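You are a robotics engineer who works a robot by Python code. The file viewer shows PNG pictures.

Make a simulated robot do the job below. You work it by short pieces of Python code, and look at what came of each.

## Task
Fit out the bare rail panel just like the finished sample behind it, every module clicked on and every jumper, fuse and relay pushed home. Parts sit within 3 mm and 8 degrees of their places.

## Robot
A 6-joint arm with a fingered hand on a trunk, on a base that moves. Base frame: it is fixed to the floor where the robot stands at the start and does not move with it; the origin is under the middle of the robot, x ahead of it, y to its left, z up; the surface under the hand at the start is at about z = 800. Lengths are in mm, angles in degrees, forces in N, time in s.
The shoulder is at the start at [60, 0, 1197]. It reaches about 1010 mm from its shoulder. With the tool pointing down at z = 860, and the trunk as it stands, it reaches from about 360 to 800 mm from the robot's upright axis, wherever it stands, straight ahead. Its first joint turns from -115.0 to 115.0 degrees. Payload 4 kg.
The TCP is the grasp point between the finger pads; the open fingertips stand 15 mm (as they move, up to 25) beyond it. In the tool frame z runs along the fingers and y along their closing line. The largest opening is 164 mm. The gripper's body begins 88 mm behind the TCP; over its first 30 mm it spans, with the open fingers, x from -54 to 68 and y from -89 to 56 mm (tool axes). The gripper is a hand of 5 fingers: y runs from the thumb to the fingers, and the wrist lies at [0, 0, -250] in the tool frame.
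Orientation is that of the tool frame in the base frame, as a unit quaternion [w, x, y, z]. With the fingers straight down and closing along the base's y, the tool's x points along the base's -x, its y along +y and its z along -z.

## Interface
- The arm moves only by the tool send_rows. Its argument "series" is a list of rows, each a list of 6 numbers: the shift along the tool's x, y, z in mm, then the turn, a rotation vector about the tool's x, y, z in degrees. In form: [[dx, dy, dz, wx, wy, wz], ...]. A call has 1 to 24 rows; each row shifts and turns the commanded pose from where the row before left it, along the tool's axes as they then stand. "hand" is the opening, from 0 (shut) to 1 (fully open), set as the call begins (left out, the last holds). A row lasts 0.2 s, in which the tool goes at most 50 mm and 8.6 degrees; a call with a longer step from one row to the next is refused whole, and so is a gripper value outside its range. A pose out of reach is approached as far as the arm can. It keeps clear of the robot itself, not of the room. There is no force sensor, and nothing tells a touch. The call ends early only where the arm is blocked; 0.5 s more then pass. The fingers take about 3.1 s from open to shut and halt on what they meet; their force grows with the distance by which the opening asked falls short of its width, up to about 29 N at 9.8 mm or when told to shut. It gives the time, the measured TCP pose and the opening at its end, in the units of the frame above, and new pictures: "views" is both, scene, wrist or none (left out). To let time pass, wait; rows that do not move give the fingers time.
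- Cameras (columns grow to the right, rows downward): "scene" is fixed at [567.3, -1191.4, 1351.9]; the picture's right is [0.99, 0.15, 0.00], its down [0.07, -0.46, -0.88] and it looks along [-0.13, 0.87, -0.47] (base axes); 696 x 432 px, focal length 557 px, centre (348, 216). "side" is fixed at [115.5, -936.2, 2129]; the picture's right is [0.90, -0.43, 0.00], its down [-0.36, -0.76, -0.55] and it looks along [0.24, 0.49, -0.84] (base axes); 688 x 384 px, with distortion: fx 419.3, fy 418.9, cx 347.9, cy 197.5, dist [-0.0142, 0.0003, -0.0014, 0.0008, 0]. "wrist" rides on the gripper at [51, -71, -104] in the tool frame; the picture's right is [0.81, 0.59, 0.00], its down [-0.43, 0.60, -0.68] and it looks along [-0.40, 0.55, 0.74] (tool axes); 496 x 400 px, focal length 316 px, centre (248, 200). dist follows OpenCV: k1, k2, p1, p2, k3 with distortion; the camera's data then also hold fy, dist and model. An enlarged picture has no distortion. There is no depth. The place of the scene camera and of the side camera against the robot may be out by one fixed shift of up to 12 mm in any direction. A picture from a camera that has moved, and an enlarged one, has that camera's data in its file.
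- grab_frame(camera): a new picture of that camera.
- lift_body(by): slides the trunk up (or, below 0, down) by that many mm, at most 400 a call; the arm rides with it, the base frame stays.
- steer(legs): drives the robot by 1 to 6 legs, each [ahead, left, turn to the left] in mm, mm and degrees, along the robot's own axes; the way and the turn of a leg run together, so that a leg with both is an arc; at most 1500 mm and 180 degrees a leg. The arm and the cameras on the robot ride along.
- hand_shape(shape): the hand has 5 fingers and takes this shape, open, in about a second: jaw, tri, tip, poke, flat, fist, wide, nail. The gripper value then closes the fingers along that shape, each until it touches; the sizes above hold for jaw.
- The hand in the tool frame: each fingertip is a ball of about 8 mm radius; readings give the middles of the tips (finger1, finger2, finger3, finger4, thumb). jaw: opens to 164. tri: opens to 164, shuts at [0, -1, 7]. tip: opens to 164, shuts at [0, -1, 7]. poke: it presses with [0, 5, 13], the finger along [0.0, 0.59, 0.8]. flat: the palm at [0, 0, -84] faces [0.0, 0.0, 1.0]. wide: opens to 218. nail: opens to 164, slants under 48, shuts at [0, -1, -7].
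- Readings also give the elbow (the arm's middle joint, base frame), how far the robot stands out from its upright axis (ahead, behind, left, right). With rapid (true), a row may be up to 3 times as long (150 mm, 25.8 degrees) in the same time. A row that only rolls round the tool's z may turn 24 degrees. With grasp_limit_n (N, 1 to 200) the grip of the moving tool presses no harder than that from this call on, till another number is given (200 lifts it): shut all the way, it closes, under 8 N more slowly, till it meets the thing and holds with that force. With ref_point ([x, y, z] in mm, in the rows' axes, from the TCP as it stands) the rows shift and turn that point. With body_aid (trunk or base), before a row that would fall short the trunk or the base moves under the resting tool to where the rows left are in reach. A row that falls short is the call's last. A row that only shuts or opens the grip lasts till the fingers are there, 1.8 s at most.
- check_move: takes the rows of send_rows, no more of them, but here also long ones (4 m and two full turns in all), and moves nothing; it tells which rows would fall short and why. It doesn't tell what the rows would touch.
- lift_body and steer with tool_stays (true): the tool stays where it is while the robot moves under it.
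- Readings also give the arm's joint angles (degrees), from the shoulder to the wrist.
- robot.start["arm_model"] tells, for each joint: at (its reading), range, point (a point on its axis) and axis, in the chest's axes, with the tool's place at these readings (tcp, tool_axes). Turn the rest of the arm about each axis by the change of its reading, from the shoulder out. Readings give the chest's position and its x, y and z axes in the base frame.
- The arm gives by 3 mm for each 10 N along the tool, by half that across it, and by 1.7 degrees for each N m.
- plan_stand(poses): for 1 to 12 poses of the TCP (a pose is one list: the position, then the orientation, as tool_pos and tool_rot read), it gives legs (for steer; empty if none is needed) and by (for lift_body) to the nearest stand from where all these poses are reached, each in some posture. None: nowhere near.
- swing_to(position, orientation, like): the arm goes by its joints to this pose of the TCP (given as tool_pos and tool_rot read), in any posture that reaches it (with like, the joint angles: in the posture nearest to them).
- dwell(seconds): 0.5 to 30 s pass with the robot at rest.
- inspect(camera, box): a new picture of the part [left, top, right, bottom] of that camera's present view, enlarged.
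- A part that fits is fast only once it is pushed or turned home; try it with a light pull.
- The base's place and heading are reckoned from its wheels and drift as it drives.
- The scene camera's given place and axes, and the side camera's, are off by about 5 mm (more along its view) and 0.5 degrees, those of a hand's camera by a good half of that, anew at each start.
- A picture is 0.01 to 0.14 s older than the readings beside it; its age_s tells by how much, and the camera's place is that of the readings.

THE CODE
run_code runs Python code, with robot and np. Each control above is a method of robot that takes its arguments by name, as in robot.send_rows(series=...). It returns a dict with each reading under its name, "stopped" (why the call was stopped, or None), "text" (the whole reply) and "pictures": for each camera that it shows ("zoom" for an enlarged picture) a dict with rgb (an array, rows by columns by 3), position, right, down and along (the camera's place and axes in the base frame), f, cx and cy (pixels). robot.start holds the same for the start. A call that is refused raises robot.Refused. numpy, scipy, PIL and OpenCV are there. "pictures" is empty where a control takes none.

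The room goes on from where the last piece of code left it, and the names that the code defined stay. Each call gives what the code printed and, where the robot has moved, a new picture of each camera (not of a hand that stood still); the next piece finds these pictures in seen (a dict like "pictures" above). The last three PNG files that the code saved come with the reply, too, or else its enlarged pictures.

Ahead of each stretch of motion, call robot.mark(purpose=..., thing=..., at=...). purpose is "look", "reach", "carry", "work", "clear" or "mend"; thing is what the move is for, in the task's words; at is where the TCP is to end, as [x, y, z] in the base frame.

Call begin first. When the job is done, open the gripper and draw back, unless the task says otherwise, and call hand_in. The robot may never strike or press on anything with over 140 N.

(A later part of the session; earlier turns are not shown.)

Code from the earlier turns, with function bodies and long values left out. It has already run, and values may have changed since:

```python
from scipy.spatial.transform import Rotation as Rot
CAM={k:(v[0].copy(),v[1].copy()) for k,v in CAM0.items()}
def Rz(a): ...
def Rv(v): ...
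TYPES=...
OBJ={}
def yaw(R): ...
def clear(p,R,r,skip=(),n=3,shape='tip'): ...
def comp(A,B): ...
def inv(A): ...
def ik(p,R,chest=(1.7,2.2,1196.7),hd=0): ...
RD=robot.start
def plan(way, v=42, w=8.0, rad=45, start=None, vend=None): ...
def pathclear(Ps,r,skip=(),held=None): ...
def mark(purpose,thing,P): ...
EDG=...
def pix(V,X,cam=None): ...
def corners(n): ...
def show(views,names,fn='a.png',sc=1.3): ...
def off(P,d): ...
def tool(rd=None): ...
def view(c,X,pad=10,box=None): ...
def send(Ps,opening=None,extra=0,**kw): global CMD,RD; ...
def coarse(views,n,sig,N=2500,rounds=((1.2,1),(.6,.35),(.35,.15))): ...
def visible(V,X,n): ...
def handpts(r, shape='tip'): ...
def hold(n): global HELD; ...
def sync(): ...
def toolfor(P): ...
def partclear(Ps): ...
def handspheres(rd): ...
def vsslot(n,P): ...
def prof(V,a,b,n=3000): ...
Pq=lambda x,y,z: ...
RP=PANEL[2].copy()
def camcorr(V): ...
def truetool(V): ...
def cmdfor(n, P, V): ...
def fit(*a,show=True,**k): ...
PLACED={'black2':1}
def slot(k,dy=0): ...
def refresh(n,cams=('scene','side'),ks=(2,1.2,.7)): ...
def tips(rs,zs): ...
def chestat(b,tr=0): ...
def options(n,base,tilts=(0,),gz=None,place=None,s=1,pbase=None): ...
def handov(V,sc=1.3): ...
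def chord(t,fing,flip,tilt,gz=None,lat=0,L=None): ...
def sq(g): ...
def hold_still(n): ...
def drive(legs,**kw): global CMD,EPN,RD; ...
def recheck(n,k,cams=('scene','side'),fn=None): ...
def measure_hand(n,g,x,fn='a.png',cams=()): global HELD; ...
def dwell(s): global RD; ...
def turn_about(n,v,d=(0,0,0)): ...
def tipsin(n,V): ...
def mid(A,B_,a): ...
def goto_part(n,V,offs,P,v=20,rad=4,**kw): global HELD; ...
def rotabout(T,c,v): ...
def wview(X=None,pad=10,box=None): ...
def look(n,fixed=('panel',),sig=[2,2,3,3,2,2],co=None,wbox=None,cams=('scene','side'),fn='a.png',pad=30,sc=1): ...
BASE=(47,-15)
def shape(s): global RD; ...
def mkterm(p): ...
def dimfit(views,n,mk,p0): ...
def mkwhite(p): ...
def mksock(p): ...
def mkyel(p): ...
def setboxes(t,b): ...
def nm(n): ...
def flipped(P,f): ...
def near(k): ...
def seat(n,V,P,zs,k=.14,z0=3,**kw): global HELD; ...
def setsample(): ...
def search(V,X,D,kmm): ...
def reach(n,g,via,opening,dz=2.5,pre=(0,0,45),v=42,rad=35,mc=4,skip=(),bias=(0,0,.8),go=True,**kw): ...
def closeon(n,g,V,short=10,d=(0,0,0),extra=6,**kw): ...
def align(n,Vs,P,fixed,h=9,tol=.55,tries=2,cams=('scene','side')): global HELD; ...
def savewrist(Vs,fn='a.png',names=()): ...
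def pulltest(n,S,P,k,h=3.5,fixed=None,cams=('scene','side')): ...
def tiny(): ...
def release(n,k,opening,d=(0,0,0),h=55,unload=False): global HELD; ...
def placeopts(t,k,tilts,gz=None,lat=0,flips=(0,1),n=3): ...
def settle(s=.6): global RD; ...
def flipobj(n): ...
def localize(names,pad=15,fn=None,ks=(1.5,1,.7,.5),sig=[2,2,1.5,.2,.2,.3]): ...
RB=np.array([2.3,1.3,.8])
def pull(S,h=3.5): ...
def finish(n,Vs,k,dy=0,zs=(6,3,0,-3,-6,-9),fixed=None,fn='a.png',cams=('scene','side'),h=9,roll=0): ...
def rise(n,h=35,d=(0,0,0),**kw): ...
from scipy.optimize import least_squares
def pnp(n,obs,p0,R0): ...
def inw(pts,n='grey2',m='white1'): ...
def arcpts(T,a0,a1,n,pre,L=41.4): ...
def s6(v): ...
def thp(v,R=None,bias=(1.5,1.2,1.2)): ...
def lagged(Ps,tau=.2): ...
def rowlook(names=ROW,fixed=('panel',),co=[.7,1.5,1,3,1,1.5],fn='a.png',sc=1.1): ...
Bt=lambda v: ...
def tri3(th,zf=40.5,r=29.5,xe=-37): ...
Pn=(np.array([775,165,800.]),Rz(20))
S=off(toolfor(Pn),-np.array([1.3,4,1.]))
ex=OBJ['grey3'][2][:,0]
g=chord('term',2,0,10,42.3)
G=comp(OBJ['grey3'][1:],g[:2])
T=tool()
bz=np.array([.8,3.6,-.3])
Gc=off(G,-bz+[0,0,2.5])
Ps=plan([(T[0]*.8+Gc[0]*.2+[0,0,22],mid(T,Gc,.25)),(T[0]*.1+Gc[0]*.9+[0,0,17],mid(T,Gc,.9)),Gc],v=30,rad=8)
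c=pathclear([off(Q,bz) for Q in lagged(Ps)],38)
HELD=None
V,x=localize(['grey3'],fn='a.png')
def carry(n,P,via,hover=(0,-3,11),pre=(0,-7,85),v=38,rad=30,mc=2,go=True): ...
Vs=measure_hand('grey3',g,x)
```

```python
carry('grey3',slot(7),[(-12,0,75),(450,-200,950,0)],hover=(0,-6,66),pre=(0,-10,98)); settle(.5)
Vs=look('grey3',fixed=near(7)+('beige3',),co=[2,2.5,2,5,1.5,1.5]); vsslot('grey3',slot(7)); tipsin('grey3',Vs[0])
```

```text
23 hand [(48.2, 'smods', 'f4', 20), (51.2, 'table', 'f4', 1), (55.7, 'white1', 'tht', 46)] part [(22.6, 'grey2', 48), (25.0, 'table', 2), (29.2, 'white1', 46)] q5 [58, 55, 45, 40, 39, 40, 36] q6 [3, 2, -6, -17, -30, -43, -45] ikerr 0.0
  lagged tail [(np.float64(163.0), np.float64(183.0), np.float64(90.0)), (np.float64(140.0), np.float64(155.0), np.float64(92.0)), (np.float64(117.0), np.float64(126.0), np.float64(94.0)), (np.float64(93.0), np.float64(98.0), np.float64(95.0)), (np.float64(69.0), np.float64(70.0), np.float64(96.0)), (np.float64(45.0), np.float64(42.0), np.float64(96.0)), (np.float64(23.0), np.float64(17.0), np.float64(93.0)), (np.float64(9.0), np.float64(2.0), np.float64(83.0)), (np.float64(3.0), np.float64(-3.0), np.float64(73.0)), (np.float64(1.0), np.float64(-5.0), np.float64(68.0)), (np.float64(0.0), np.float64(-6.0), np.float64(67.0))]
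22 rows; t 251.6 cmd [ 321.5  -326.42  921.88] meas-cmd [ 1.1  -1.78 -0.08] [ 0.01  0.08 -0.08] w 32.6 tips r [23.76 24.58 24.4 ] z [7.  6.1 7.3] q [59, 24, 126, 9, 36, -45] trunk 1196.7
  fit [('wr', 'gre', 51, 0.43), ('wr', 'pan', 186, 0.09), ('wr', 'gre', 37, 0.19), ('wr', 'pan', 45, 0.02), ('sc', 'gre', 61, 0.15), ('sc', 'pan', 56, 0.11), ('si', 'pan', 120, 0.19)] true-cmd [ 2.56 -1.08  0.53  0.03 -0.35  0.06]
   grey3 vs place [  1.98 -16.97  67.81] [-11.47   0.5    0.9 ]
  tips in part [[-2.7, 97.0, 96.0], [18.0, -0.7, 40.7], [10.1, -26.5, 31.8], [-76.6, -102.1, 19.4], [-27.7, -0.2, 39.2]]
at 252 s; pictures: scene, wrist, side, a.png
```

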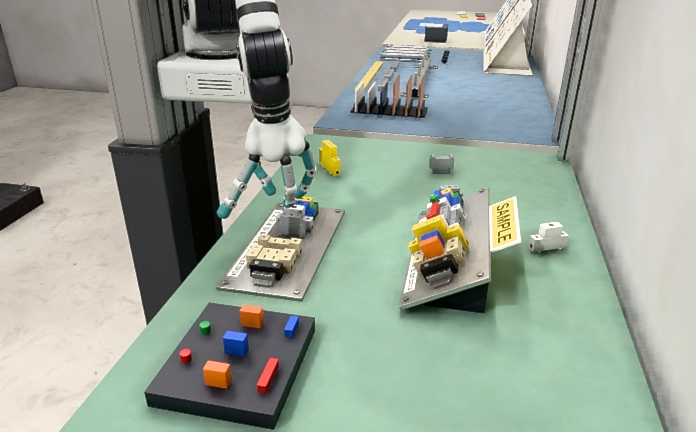

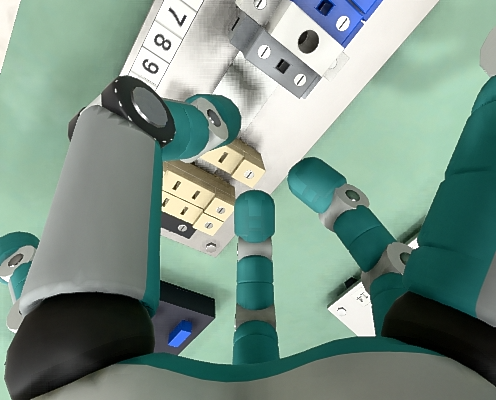

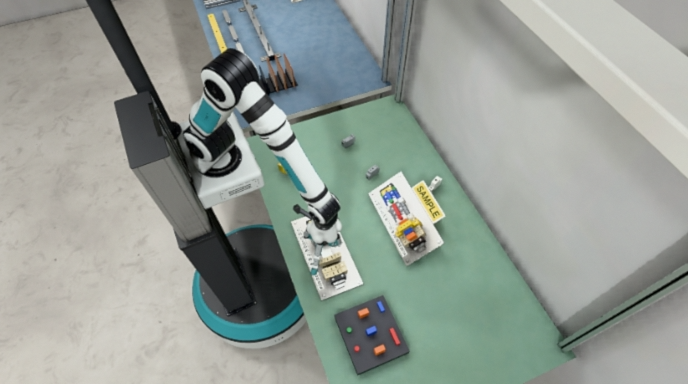

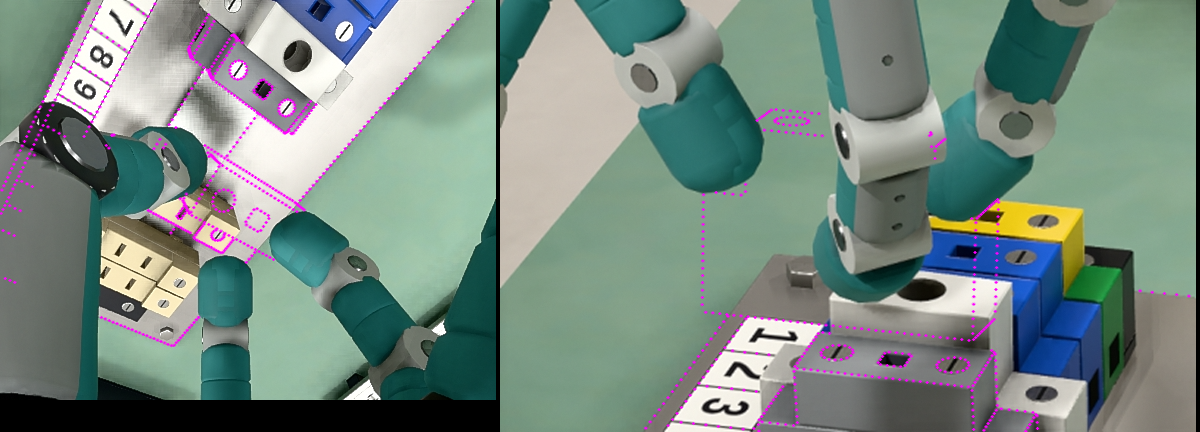

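```python
HELD=None; print(RD['fingertips'])
z=robot.inspect(camera='scene',box=[405,135,485,190]); z=robot.inspect(camera='side',box=[320,122,400,188])
```

```text
[[112.8, -36.1, -11.3], [14.4, 18.9, 7.0], [-14.0, 20.2, 6.1], [-113.0, -37.1, -11.0], [-0.4, -24.4, 7.3]]
at 252 s; pictures: 816_zoom.png, 817_zoom.png
```

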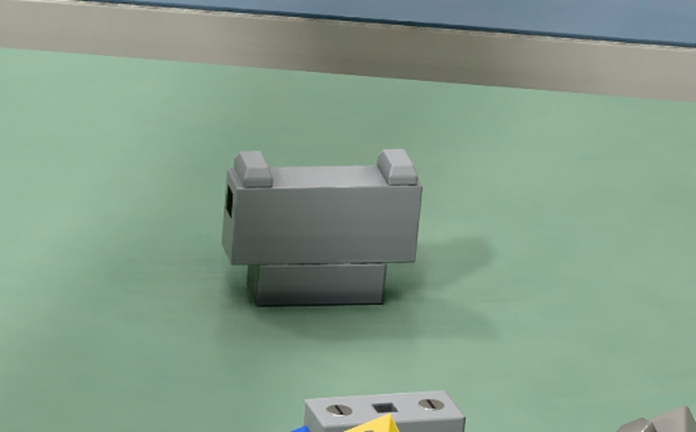

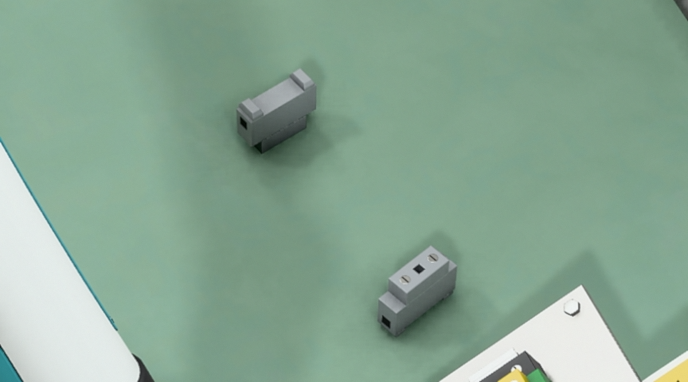

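```python
Zs=robot.inspect(camera='scene',box=[405,135,485,190])['pictures']['zoom']
V_=dict(cam=CAM['scene'],f=Zs['f'],cx=Zs['cx'],cy=Zs['cy'])
def res(q): 
    R=Rz(q[2])@Rv([180,0,0]); p=np.array([q[0],q[1],846.]); return (pix(V_,p+np.array([[-19.85,8.6,46],[19.85,8.6,46],[-28.75,8.6,6.25],[28.75,8.6,6.25]])@R.T)-[[258,305],[383,303],[240,187],[422,185]]).ravel()
r=least_squares(res,[620,80,12]); print(r.x,r.fun.round(1))
OBJ['grey3'][1:]=[np.array([r.x[0],r.x[1],846.]),Rz(r.x[2])@Rv([180,0,0])]
Vs=[view('scene',corners('grey3'),20),view('side',corners('grey3'),20)]; coarse(Vs,'grey3',[2,3,0,0,0,4]); fit(Vs,{'grey3':[2,2,0,0,0,2]},ks=(1.2,.7,.5),show='r')
print(OBJ['grey3'][1],yaw(OBJ['grey3'][2])); show(Vs,['grey3'],'a.png',1)
for m in ['grey2','white1','beige3','beige1','beige2']: recheck(m,PLACED[m])
```

```text
[610.56  86.54  12.19] [-0.5  0.5  0.3 -0.  -1.2  0.4  1.5 -1. ]
 resid [(scene, grey3, 161, 0.17), (side, grey3, 188, 0.12)]
[610.17  86.01 846.  ] 11.609433834289188
 resid [(scene, grey2, 293, 0.13), (side, grey2, 37, 0.22)]
   grey2 vs place [ 0.25 -1.09  0.45] [ 0.11  0.01 -0.2 ]
 resid [(scene, white1, 207, 0.1), (side, white1, 38, 0.2)]
   white1 vs place [-0.05 -0.71  0.36] [ 0.37  1.35 -0.33]
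 resid [(scene, beige3, 255, 0.13), (side, beige3, 278, 0.11)]
   beige3 vs place [-0.11  0.31 -0.1 ] [0.56 0.25 0.3 ]
 resid [(scene, beige1, 207, 0.1), (side, beige1, 223, 0.08)]
   beige1 vs place [-0.19 -0.62  0.3 ] [1.71 0.19 0.39]
 resid [(scene, beige2, 274, 0.13), (side, beige2, 273, 0.1)]
   beige2 vs place [-0.15 -0.54  0.04] [1.85 0.09 0.48]
at 252 s; pictures: a.png
```

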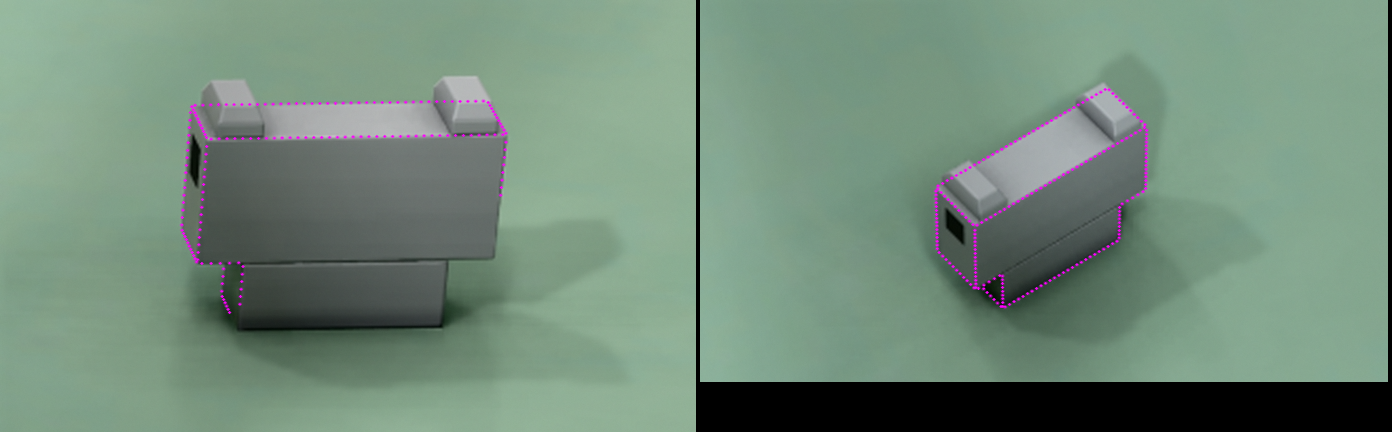

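```python
U=(OBJ['grey3'][1]*[1,1,0]+[0,0,800],Rz(yaw(OBJ['grey3'][2]))); gu=chord('term',3,1,0,24,L=57.5); Gw=comp(U,gu[:2]); g=(*comp(inv(OBJ['grey3'][1:]),Gw),gu[2],3)
TYPES['term']['gz']=22
G=reach('grey3',g,[(450,-130,935,0)],74,dz=3,pre=(0,0,62),bias=(.5,2.5,0)); settle()
V,x=localize(['grey3'],fn='a.png'); tipsin('grey3',V)
```

```text
17 hand [(18.5, 'table', 'f2t', 15), (47.4, 'white1', 'tht', 1), (53.7, 'grey1', 'f4', 15)] q4 [9, 12, 16, 12, 4, 0, 0] q5 [36, 34, 32, 30, 32, 31, 29] q6 [-45, -36, -21, -16, -15, -17, -17] ikerr 0.0
16 rows; t 255.7 cmd [607.27  95.21 834.  ] meas-cmd [0.33 1.49 0.2 ] [-0.14  0.21  0.13] w 73.1 tips r [44.82 43.81 44.7 ] z [6.7 6.  6.6] q [-12, 44, 105, 0, 29, -17] trunk 1196.3
 resid [(wrist, grey3, 187, 0.1)]
  true-cmd [-1.43  3.95  2.24 -0.05  0.04 -0.01] yaw 11.4
  tips in part [[-71.1, -109.6, -1.5], [24.2, -50.3, 16.5], [40.2, -0.8, 15.8], [-1.6, 105.2, -1.3], [-44.1, 0.2, 16.3]]
at 256 s; pictures: scene, wrist, side, a.png
```

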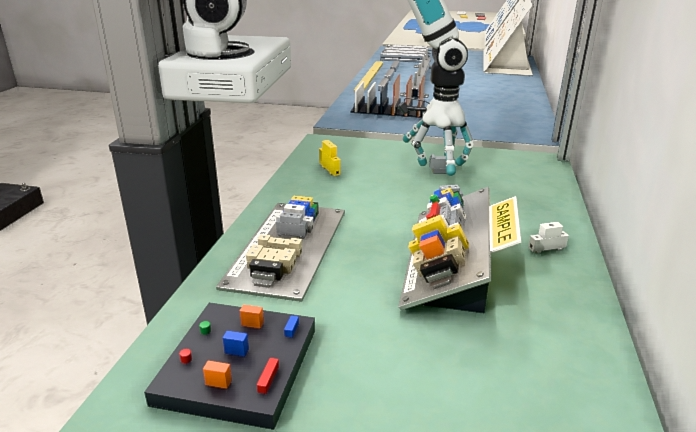

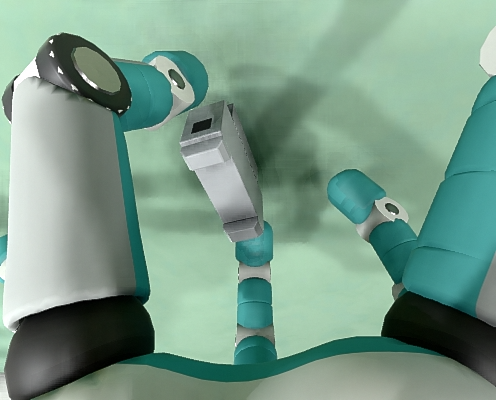

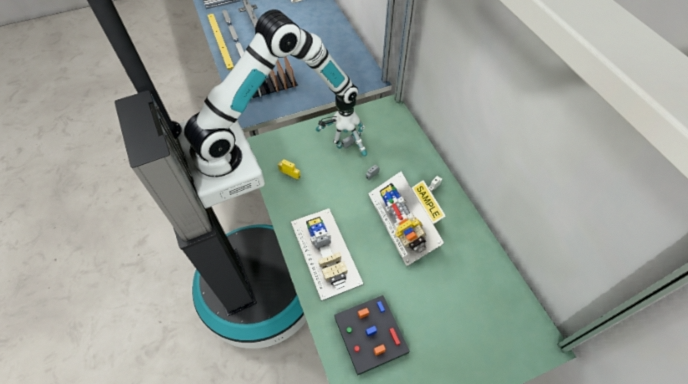

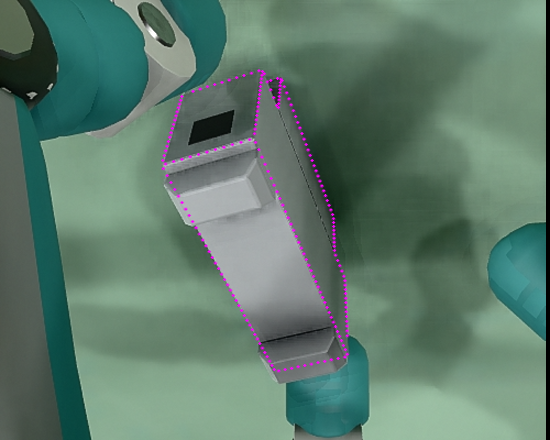

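```python
closeon('grey3',g,V,short=14,d=(0,0,0),grasp_limit_n=22)
Vs=measure_hand('grey3',g,x); tipsin('grey3',Vs[0]); print(RD['fingertips'])
print(sorted({round(abs(float(e[0][0])),1) for e in EDG['sock'] if abs(e[0][2]-34)<.01}))
F0=(slot(12)[0]+slot(13)[0])/2+RP@[0,-6,0]; RF=RP@np.array([[0,-1,0],[-1,0,0],[0,0,-1.]]).T
P0=(F0+RP@[7,0,31.2+46],RF)
carry('grey3',P0,[(0,0,85),(440,-200,935,0)],hover=(0,0,9),pre=(0,0,45),go=False)
```

```text
corr [1.65 1.81 5.24]
1 rows; t 256.8 cmd [609.24  93.77 828.76] meas-cmd [0.16 1.83 0.34] [-0.03  0.29  0.17] w 73.1 tips r [44.82 43.81 44.7 ] z [6.7 6.  6.6] q [-11, 45, 105, 0, 29, -17] trunk 1196.3
7 rows; t 259.1 cmd [609.24  93.77 828.76] meas-cmd [-0.24  1.93  0.54] [-0.19  0.25  0.32] w 52.2 tips r [21.11 38.56 31.41] z [1.7 7.4 6.1] q [-11, 45, 105, 0, 29, -17] trunk 1196.3
 resid [(wrist, grey3, 145, 0.14)]
  in hand vs plan: shift [ 0.33 -2.17 -0.12] turn [ 0.55  2.6  -1.13]
  tips in part [[-54.4, -87.7, 18.5], [13.4, -26.2, 17.7], [37.0, 0.5, 24.2], [-1.8, 96.0, 15.2], [-29.9, -0.1, 19.9]]
[[90.3, -29.5, 5.0], [11.8, 17.5, 1.7], [-20.6, 32.6, 7.4], [-100.7, -32.6, 1.1], [-0.6, -31.4, 6.1]]
[19.9, 38.9]
21 hand [(25.4, 'beige1', 'tht', 42), (26.3, 'beige3', 'tht', 42), (26.9, 'beige2', 'f2t', 42)] part [(6.3, 'beige1', 44), (6.5, 'beige2', 44), (12.3, 'black1', 44)] q5 [29, 35, 31, 31, 33, 33, 33] q6 [-17, -13, -4, 1, 8, 14, 14] ikerr 0.0
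  lagged tail [(np.float64(99.0), np.float64(225.0), np.float64(62.0)), (np.float64(83.0), np.float64(192.0), np.float64(61.0)), (np.float64(68.0), np.float64(158.0), np.float64(59.0)), (np.float64(54.0), np.float64(125.0), np.float64(56.0)), (np.float64(39.0), np.float64(91.0), np.float64(53.0)), (np.float64(25.0), np.float64(58.0), np.float64(50.0)), (np.float64(12.0), np.float64(28.0), np.float64(42.0)), (np.float64(5.0), np.float64(11.0), np.float64(28.0)), (np.float64(2.0), np.float64(4.0), np.float64(17.0)), (np.float64(1.0), np.float64(1.0), np.float64(12.0)), (np.float64(0.0), np.float64(1.0), np.float64(10.0))]
at 259 s; pictures: scene, wrist, side, a.png
```

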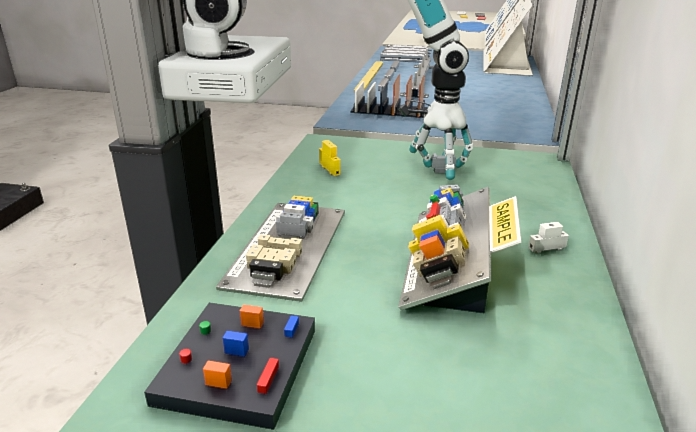

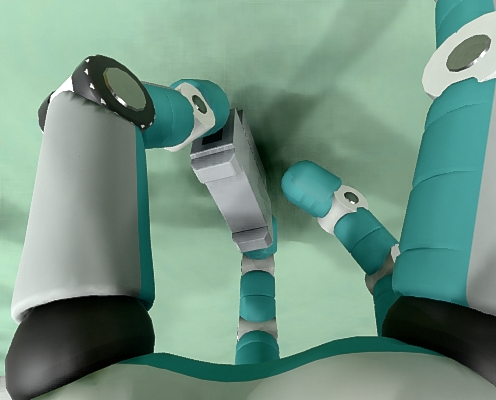

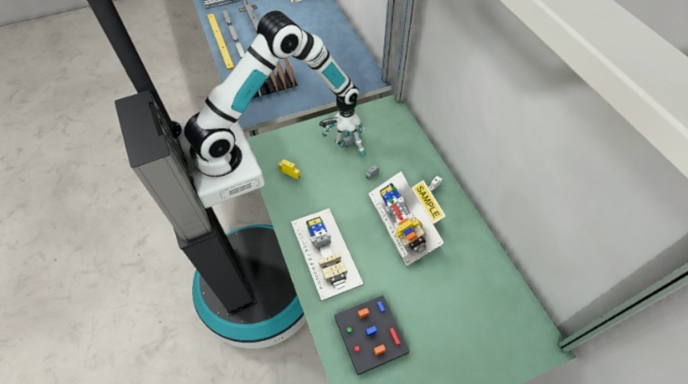

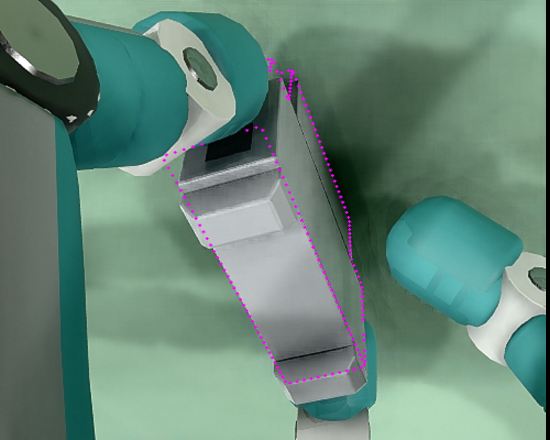

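```python
OBJ['grey3'][1:]=[np.array([610.2,86,846.])+Rz(11.4)@[4,1.5,0],Rz(11.4)@Rv([180,0,0])]
Vs=[Vs[0],view('scene',corners('grey3'),15),view('side',corners('grey3'),15)]
coarse(Vs,'grey3',[1.5,1.5,.7,2,1,2],N=4000); fit(Vs,{'grey3':[2,2,1,3,2,3]},ks=(1.,.7,.5),show='r'); tipsin('grey3',Vs[0]); print(OBJ['grey3'][1])
HELD=('grey3',comp(inv(truetool(Vs[0])),OBJ['grey3'][1:])); show(Vs[:2],['grey3'],'b.png',1)
carry('grey3',P0,[(0,0,85),(440,-200,940,0)],hover=(0,0,10),pre=(0,-3,52),v=34); settle()
Vs=look('grey3',fixed=('panel','beige1','beige2'),co=[2,2,2,5,2,2]); p,R=comp(inv((F0,RP)),OBJ['grey3'][1:]); print(p,Rot.from_matrix(RF.T@OBJ['grey3'][2]).as_euler('xyz',degrees=True)); tipsin('grey3',Vs[0])
```

```text
resid [(wrist, grey3, 159, 0.13), (scene, grey3, 108, 0.14), (side, grey3, 133, 0.14)]
  tips in part [[-60.7, -86.3, 22.5], [8.3, -26.5, 17.2], [32.9, -0.3, 22.1], [-4.2, 96.1, 15.8], [-34.2, 0.6, 22.3]]
[614.67  88.96 846.43]
23 hand [(23.8, 'beige3', 'tht', 46), (25.4, 'beige1', 'tht', 46), (28.3, 'beige2', 'f2t', 46)] part [(7.3, 'beige1', 48), (7.5, 'beige2', 48), (13.3, 'black1', 48)] q5 [29, 36, 31, 29, 29, 31, 28] q6 [-17, -14, -3, 3, 9, 17, 18] ikerr 0.0
  lagged tail [(np.float64(90.0), np.float64(195.0), np.float64(67.0)), (np.float64(76.0), np.float64(165.0), np.float64(65.0)), (np.float64(62.0), np.float64(134.0), np.float64(63.0)), (np.float64(48.0), np.float64(104.0), np.float64(61.0)), (np.float64(34.0), np.float64(74.0), np.float64(58.0)), (np.float64(21.0), np.float64(44.0), np.float64(55.0)), (np.float64(9.0), np.float64(19.0), np.float64(45.0)), (np.float64(4.0), np.float64(7.0), np.float64(29.0)), (np.float64(1.0), np.float64(2.0), np.float64(18.0)), (np.float64(0.0), np.float64(1.0), np.float64(13.0)), (np.float64(0.0), np.float64(0.0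), np.float64(11.0))]
22 rows; t 264.5 cmd [ 335.81 -412.07  880.18] meas-cmd [-0.51  1.17  0.12] [-0.09  0.07  0.23] w 51.9 tips r [22.04 37.86 32.7 ] z [2.2 6.7 6.3] q [59, 33, 117, -2, 27, 17] trunk 1196.7
  fit [('wr', 'gre', 174, 0.19), ('wr', 'pan', 113, 0.09), ('wr', 'gre', 170, 0.16), ('wr', 'pan', 39, 0.07), ('sc', 'gre', 159, 0.11), ('sc', 'pan', 151, 0.25), ('si', 'gre', 45, 0.08), ('si', 'pan', 120, 0.21)] true-cmd [ 2.05  1.84  1.31 -0.04 -0.24  0.47]
[ 6.3   2.68 86.91] [0.14 0.41 0.25]
  tips in part [[-58.7, -85.4, 21.7], [9.6, -28.5, 16.9], [34.0, -0.5, 20.9], [-0.9, 95.7, 15.2], [-33.6, 0.1, 21.6]]
at 265 s; pictures: scene, wrist, side, b.png, a.png
```

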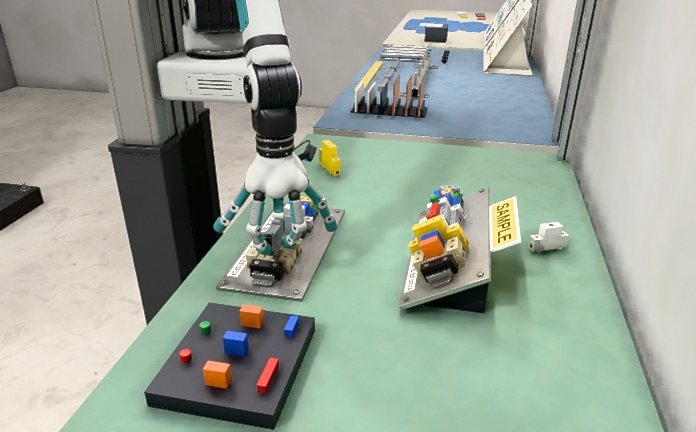

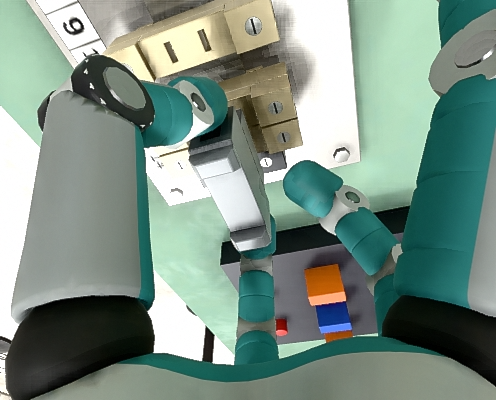

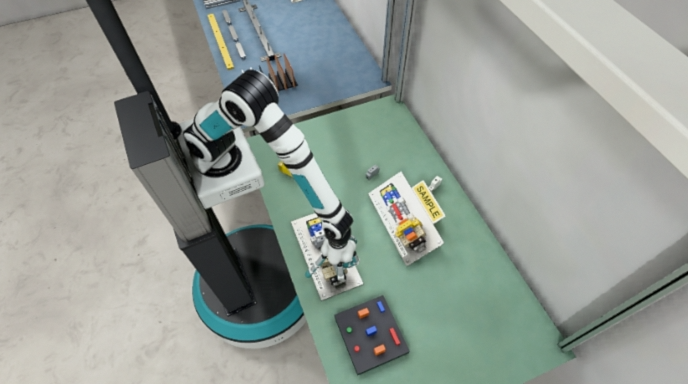

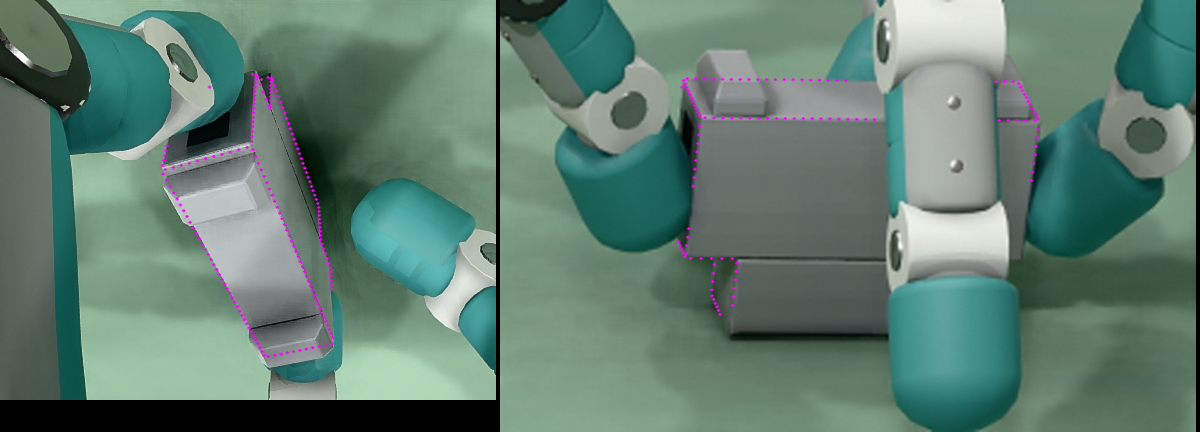

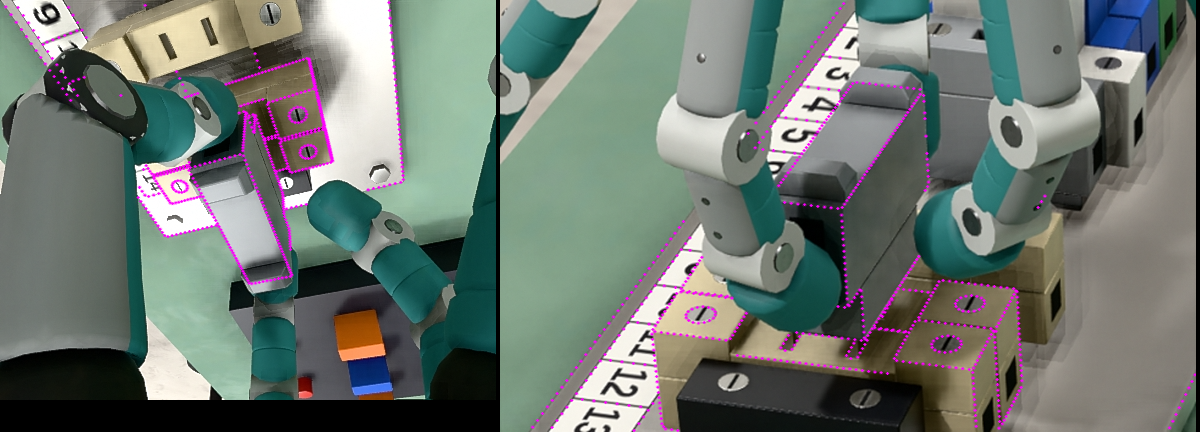

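```python
Tt=truetool(Vs[0]); T0=tool(); tp=Tt[0]+np.array(RD['fingertips'])@Tt[1].T; pc=(tp[2]+tp[4])/2; print('pinch',(pc-F0)@RP); bz=Tt[0]-T0[0]
def fp(x,z,tau):
    Rr=RP@Rv([0,tau,0])@RP.T; c=F0+RP@[x,0,z]; return c+Rr@(Tt[0]-pc)-bz,Rr@T0[1]
def edge(E,s,phi): 
    a=np.radians(phi); return E[0]+s*np.sin(a)-8.6*np.cos(a),E[1]+s*np.cos(a)+8.6*np.sin(a)
w1=[(7.5,59,0),(9,56.3,0)]+[(*edge((19.9,34),22,ph),t) for ph,t in((8,0),(25,0),(45,1),(62,3),(78,6))]+[(47,44.2,9),(53,43.2,12)]
w2=[(*edge((38.9,34),s,ph),t) for ph,s,t in((105,14,13),(122,14,14),(139,13.5,14),(155,12,14),(168,10,14),(177,8.7,14))]
for w in w1+w2: print(np.round(w,1),clear(*off(fp(*w),bz),RD['fingertips'],['grey3'],2),ik(*fp(*w),chestat(BASE))[0])
```

```text
pinch [ 6.53  2.32 65.69]
[ 7.5 59.   0. ] [(17.1, 'beige3', 'tht'), (18.7, 'beige1', 'tht')] [ 60.  35. 117.  -3.  27.  18.]
[ 9.  56.3  0. ] [(14.5, 'beige3', 'tht'), (16.3, 'beige1', 'tht')] [ 60.  36. 117.  -3.  27.  18.]
[14.4 57.   0. ] [(15.2, 'beige3', 'tht'), (16.9, 'beige1', 'tht')] [ 59.  36. 116.  -3.  27.  19.]
[21.4 57.6  0. ] [(15.8, 'beige3', 'tht'), (17.4, 'beige1', 'tht')] [ 58.  36. 115.  -3.  28.  19.]
[29.4 55.6  1. ] [(14.0, 'beige3', 'tht'), (15.7, 'beige1', 'tht')] [ 57.  37. 114.  -4.  29.  22.]
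[35.3 51.9  3. ] [(10.6, 'beige3', 'tht'), (12.6, 'beige1', 'tht')] [ 56.  39. 112.  -7.  31.  26.]
[39.6 47.   6. ] [(6.1, 'beige3', 'tht'), (8.8, 'beige1', 'tht')] [ 54.  41. 110. -11.  33.  30.]
[47.  44.2  9. ] [(5.6, 'beige3', 'tht'), (8.6, 'beige1', 'tht')] [ 52.  42. 107. -14.  37.  34.]
[53.  43.2 12. ] [(8.6, 'beige3', 'tht'), (11.2, 'beige3', 'tht')] [ 51.  44. 104. -16.  40.  37.]
[54.6 38.7 13. ] [(7.8, 'beige3', 'tht'), (9.6, 'beige3', 'tht')] [ 50.  45. 103. -16.  41.  38.]
[55.3 33.9 14. ] [(7.4, 'beige3', 'tht'), (8.2, 'beige3', 'tht')] [ 50.  46. 102. -17.  42.  39.]
[54.2 29.5 14. ] [(6.4, 'beige3', 'tht'), (6.4, 'beige3', 'tht')] [ 50.  47. 102. -17.  42.  39.]
[51.8 26.8 14. ] [(4.3, 'beige3', 'tht'), (4.3, 'beige3', 'tht')] [ 50.  47. 102. -18.  41.  39.]
[49.4 26.  14. ] [(2.2, 'beige3', 'tht'), (2.3, 'beige3', 'tht')] [ 50.  47. 102. -18.  41.  39.]
[47.9 25.8 14. ] [(1.0, 'beige3', 'tht'), (1.2, 'beige3', 'tht')] [ 50.  47. 103. -18.  41.  39.]
at 265 s; pictures: none, as the robot has not moved
```

```python
def setphi(x,z,phi):
    R=RP@Rv([0,phi,0])@RP.T@RF; OBJ['grey3'][1:]=[F0+RP@[x,0,z]-R@[0,0,21.3],R]
def phinow():
    t=RP.T@OBJ['grey3'][2][:,2]; return round(float(np.degrees(np.arctan2(-t[0],-t[2]))),1)
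Ps=[tool()]+[fp(*w) for w in w1]; mark('mend',nm('grey3'),Ps[-1]); send(Ps); setphi(53,43.2,87)
Vs=look('grey3',fixed=('panel','beige3'),co=[2,2,2,10,3,3]); print('phi',phinow()); tipsin('grey3',Vs[0])
```

```text
9 rows; t 268.1 cmd [ 383.17 -417.25  855.48] meas-cmd [-0.37  1.05  2.22] [-0.05 -0.   -0.06] w 48.6 tips r [28.6  33.48 33.01] z [4.9 5.8 6.8] q [50, 43, 104, -15, 40, 37] trunk 1196.7
  fit [('wr', 'gre', 174, 0.16), ('wr', 'pan', 59, 0.3), ('wr', 'gre', 169, 0.12), ('wr', 'pan', 34, 0.18), ('sc', 'gre', 114, 0.15), ('sc', 'pan', 65, 0.12), ('si', 'gre', 154, 0.24), ('si', 'pan', 26, 0.17)] true-cmd [ 2.2   1.88  1.35 -0.07 -0.02  0.09]
phi 89.5
  tips in part [[-58.8, -16.8, -66.1], [16.0, -5.2, -8.4], [31.3, 1.5, 23.6], [-1.9, 29.7, 116.5], [-32.4, -0.5, 23.8]]
at 268 s; pictures: scene, wrist, side, a.png
```

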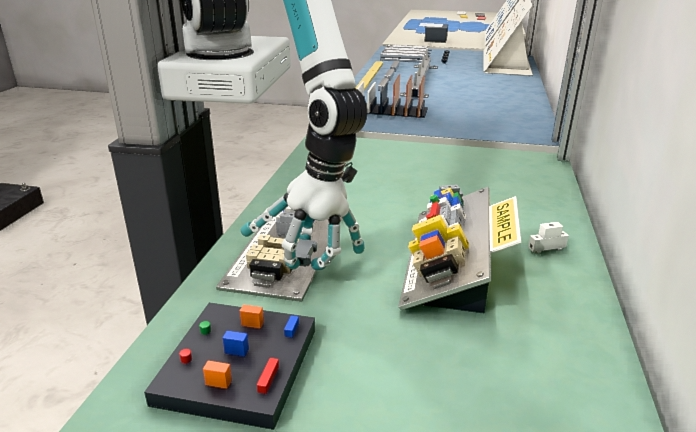

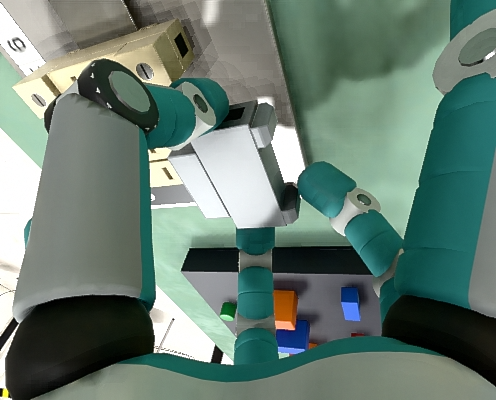

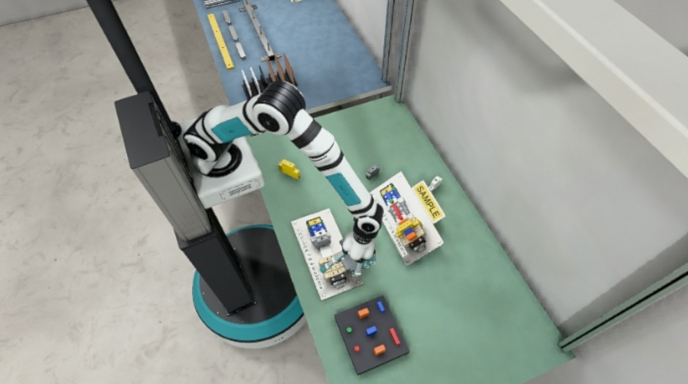

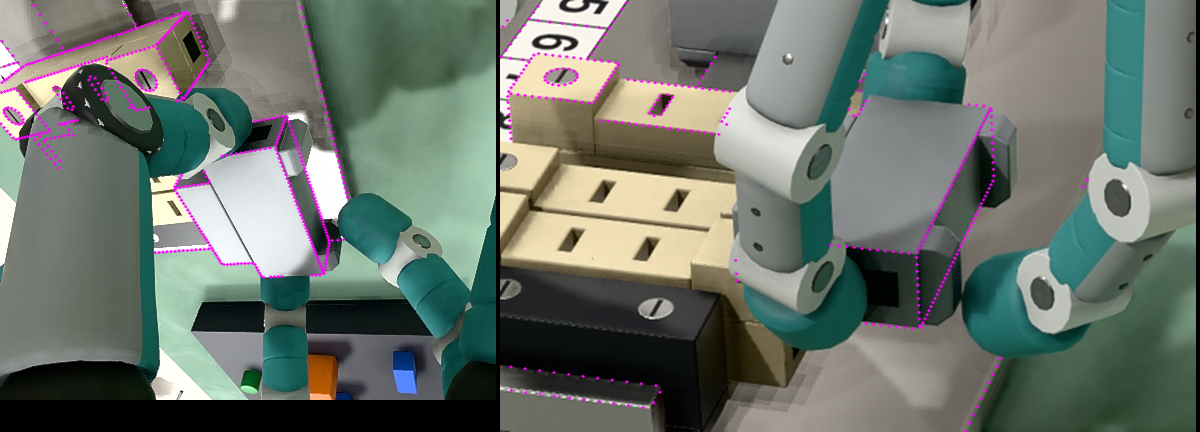

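```python
w2=[(*edge((38.9,34),s,ph),t) for ph,s,t in((105,13.5,13),(122,13.5,13.5),(139,13,13.5),(155,11.5,13.5),(167,9.5,13),(175,8.3,13))]
Ps=[tool()]+[fp(*w) for w in w2]; mark('mend',nm('grey3'),Ps[-1]); send(Ps); setphi(48.5,28,173)
Vs=look('grey3',fixed=('panel','beige3'),co=[2,2,2,8,3,3]); print('phi',phinow(),(OBJ['grey3'][1]-F0)@RP); tipsin('grey3',Vs[0])
```

```text
6 rows; t 269.8 cmd [ 378.44 -416.97  838.56] meas-cmd [ 2.06  0.17 -1.06] [0.3  0.34 0.03] w 48.3 tips r [30.36 33.75 32.31] z [5.3 6.7 7.3] q [50, 46, 103, -16, 40, 38] trunk 1196.9
  fit [('wr', 'gre', 133, 0.47), ('wr', 'pan', 63, 0.12), ('wr', 'gre', 86, 0.24), ('wr', 'pan', 26, 0.06), ('sc', 'gre', 47, 0.34), ('sc', 'pan', 74, 0.21), ('si', 'gre', 190, 0.3), ('si', 'pan', 50, 0.13)] true-cmd [ 3.82  1.81  0.4   0.27  0.05 -0.01]
phi 166.6 [53.85 -1.5   5.72]
  tips in part [[-65.5, 91.1, -15.1], [12.9, 32.8, 5.3], [28.2, 0.2, 20.2], [-3.8, -81.6, 71.4], [-34.8, 1.3, 19.4]]
at 270 s; pictures: scene, wrist, side, a.png
```

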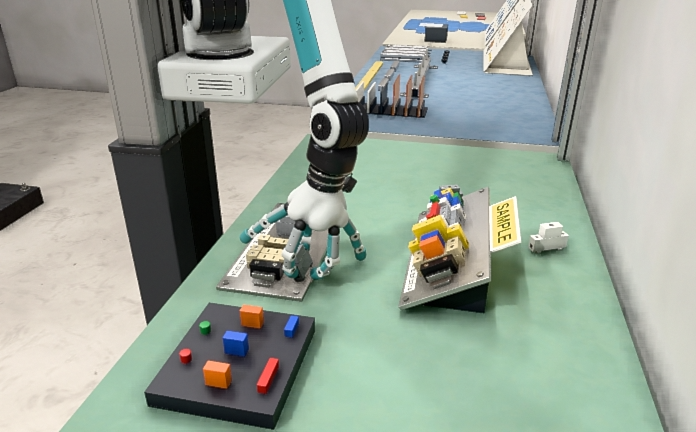

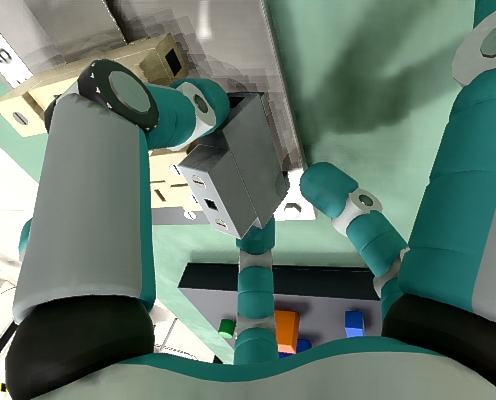

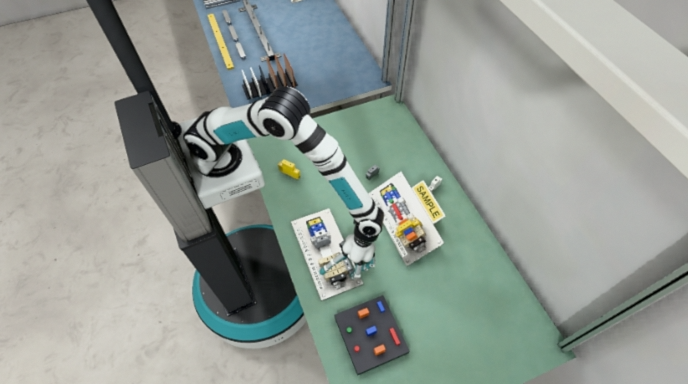

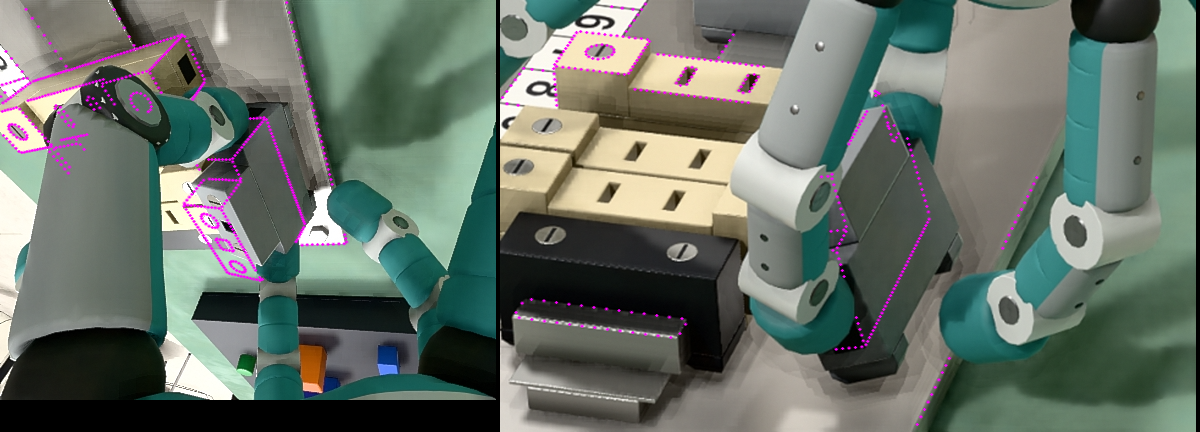

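```python
best=None
for ph,x_,z_ in ((150,55,21),(160,53,21),(142,56,22)):
    setphi(x_,z_,ph); coarse(Vs[1:],'grey3',[3,2.5,2.5,7,3,3],N=5000); fit(Vs[1:],{'grey3':[2,2,2,3,2,2]},ks=(1.2,.7,.5),show='r'); print('phi',phinow(),(OBJ['grey3'][1]-F0)@RP); tipsin('grey3',Vs[0])
show([Vs[1],Vs[2]],['grey3'],'a.png',1.2)
```

```text
resid [(wrist, grey3, 238, 0.17), (scene, grey3, 144, 0.14), (side, grey3, 198, 0.18)]
phi 159.0 [60.66  1.38  1.24]
  tips in part [[-65.0, 81.6, -20.5], [14.9, 28.8, 7.5], [31.1, -1.1, 26.6], [1.2, -76.2, 88.3], [-32.0, -1.9, 25.6]]
 resid [(wrist, grey3, 237, 0.16), (scene, grey3, 143, 0.14), (side, grey3, 198, 0.18)]
phi 159.0 [60.66  1.37  1.24]
  tips in part [[-65.0, 81.6, -20.5], [14.9, 28.8, 7.5], [31.1, -1.1, 26.6], [1.2, -76.2, 88.3], [-32.0, -1.9, 25.7]]
 resid [(wrist, grey3, 242, 0.17), (scene, grey3, 145, 0.16), (side, grey3, 193, 0.19)]
phi 158.9 [60.75  1.57  1.25]
  tips in part [[-65.0, 81.3, -20.8], [15.0, 28.8, 7.5], [31.2, -1.0, 26.7], [1.3, -76.1, 88.5], [-31.8, -2.0, 25.6]]
at 270 s; pictures: a.png
```

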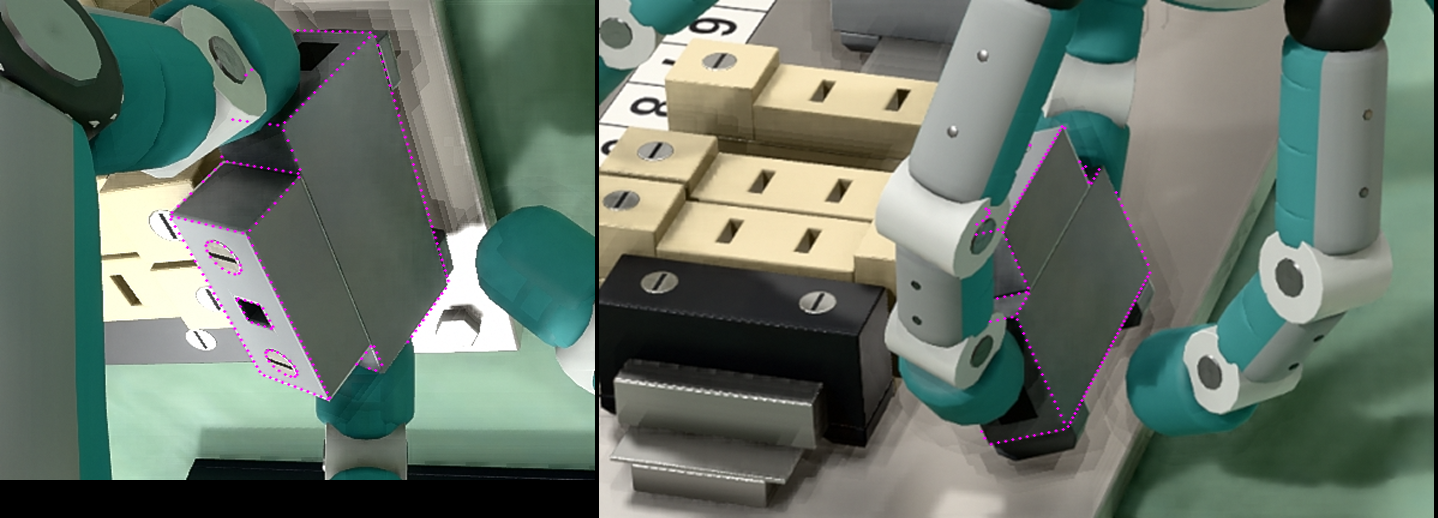

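```python
T=tool(); Ds=[(3,0,-.5),(6.5,0,-.6),(9.5,0,-1),(10.3,0,-1.2)]; Ps=[T]+[off(T,RP@np.array(d,float)) for d in Ds]; mark('mend',nm('grey3'),Ps[-1]); send(Ps)
R=RP@Rv([0,178,0])@RP.T@RF; OBJ['grey3'][1:]=[F0+RP@[61,1.4,-1],R]
Vs=look('grey3',fixed=('panel','beige3'),co=[2,2.5,1.5,8,2,2]); print('phi',phinow(),(OBJ['grey3'][1]-F0)@RP); tipsin('grey3',Vs[0])
```

```text
4 rows; t 271.1 cmd [ 388.72 -417.59  837.36] meas-cmd [0.58 1.99 0.04] [0.3  0.34 0.03] w 48.3 tips r [29.22 33.75 32.31] z [4.8 6.7 7.3] q [50, 47, 101, -16, 40, 38] trunk 1196.9
  fit [('wr', 'gre', 243, 0.15), ('wr', 'pan', 61, 0.25), ('wr', 'gre', 240, 0.09), ('wr', 'pan', 41, 0.28), ('sc', 'gre', 136, 0.16), ('sc', 'pan', 82, 0.44), ('si', 'gre', 210, 0.16)] true-cmd [1.95 2.46 0.51 0.32 0.07 0.37]
phi 156.1 [69.43  2.16  1.01]
  tips in part [[-65.7, 80.0, -26.8], [15.2, 27.7, 6.9], [31.1, -0.2, 26.3], [1.2, -72.3, 91.4], [-32.0, -1.5, 24.8]]
at 271 s; pictures: scene, wrist, side, a.png
```

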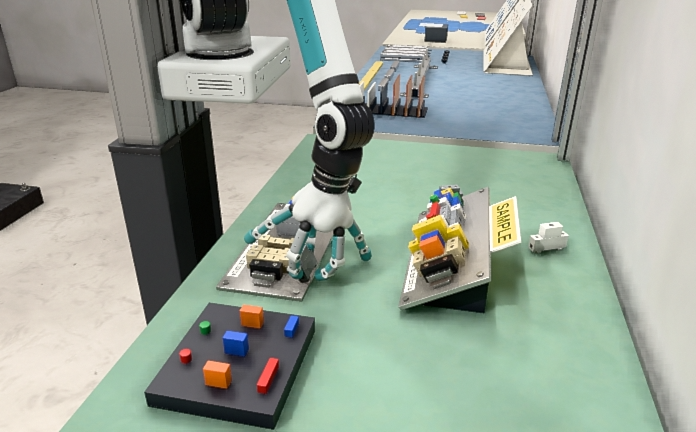

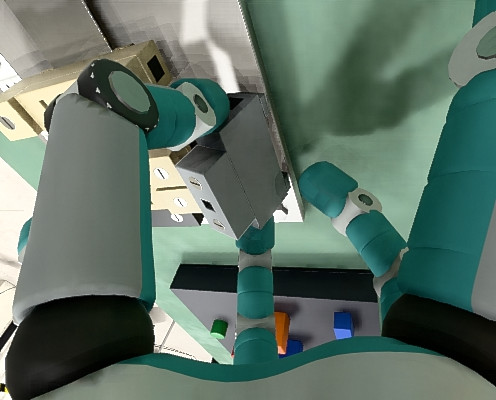

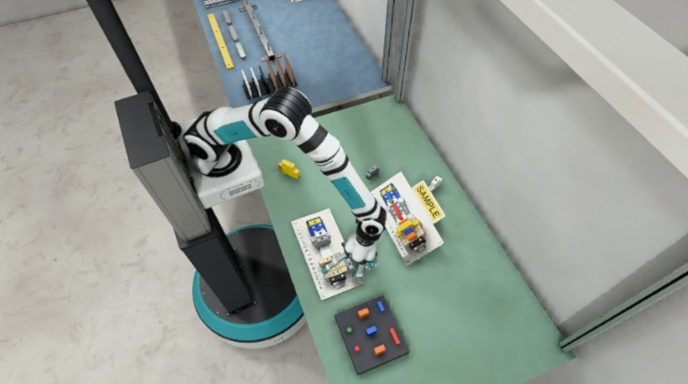

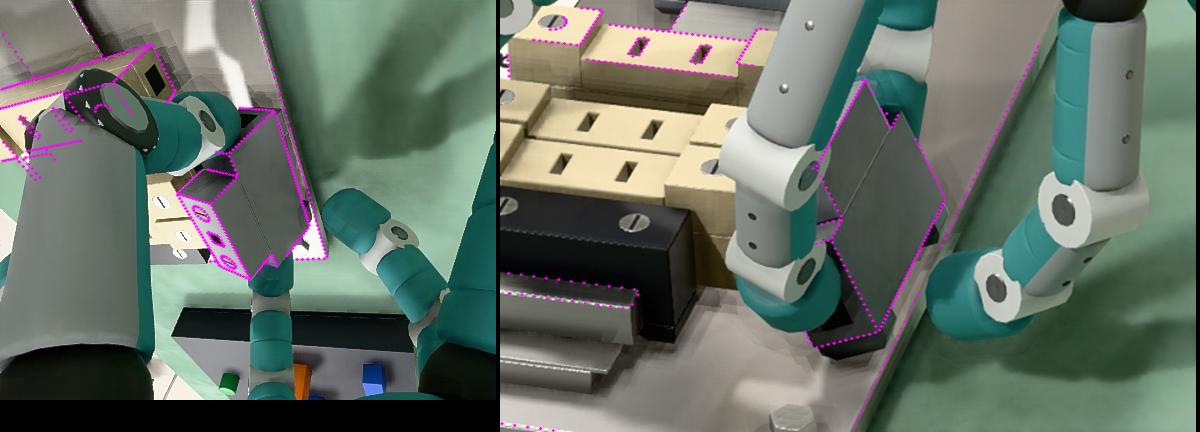

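```python
Tt=truetool(Vs[0]); T0=tool(); tp=Tt[0]+np.array(RD['fingertips'])@Tt[1].T; pc=(tp[2]+tp[4])/2; print('pinch',(pc-F0)@RP); bz=Tt[0]-T0[0]
w3=[(58,28,2),(53.5,28,4),(50.5,27.8,5),(48,27.6,5),(46.6,27.5,5)]
for w in w3: print(np.round(w,1),clear(*off(fp(*w),bz),RD['fingertips'],['grey3'],2))
Ps=[tool()]+[fp(*w) for w in w3]; mark('mend',nm('grey3'),Ps[-1]); send(Ps)
R=RP@Rv([0,175,0])@RP.T@RF; OBJ['grey3'][1:]=[F0+RP@[50,0,1.5],R]
Vs=look('grey3',fixed=('panel','beige3'),co=[2,3,2,9,2,2]); print('phi',phinow(),(OBJ['grey3'][1]-F0)@RP); tipsin('grey3',Vs[0])
```

```text
pinch [58.32  2.63 23.99]
[58 28  2] [(9.9, 'table', 'f1'), (10.8, 'beige3', 'tht')]
[53.5 28.   4. ] [(6.6, 'table', 'f1'), (7.0, 'beige3', 'tht')]
[50.5 27.8  5. ] [(4.6, 'beige3', 'tht'), (4.7, 'beige3', 'tht')]
[48.  27.6  5. ] [(2.7, 'beige3', 'tht'), (2.9, 'beige3', 'tht')]
[46.6 27.5  5. ] [(1.7, 'beige3', 'tht'), (2.0, 'beige3', 'tht')]
5 rows; t 272.8 cmd [ 377.21 -419.53  839.88] meas-cmd [ 0.29  2.13 -0.58] [ 0.02  0.38 -0.13] w 48.6 tips r [29.09 34.17 32.9 ] z [6.  7.  7.1] q [49, 48, 100, -20, 45, 41] trunk 1196.9
  fit [('wr', 'gre', 238, 0.12), ('wr', 'pan', 55, 0.2), ('wr', 'gre', 237, 0.1), ('wr', 'pan', 29, 0.3), ('sc', 'gre', 136, 0.09), ('sc', 'pan', 90, 0.24), ('si', 'gre', 222, 0.14), ('si', 'pan', 50, 0.19)] true-cmd [ 2.69  2.66 -0.22  0.09  0.11 -0.01]
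phi 169.5 [53.68 -0.41  1.44]
  tips in part [[-65.8, 87.8, -13.7], [15.8, 28.2, 10.7], [31.9, -0.9, 26.0], [0.7, -82.4, 82.9], [-32.2, -2.3, 26.1]]
at 273 s; pictures: scene, wrist, side, a.png
```

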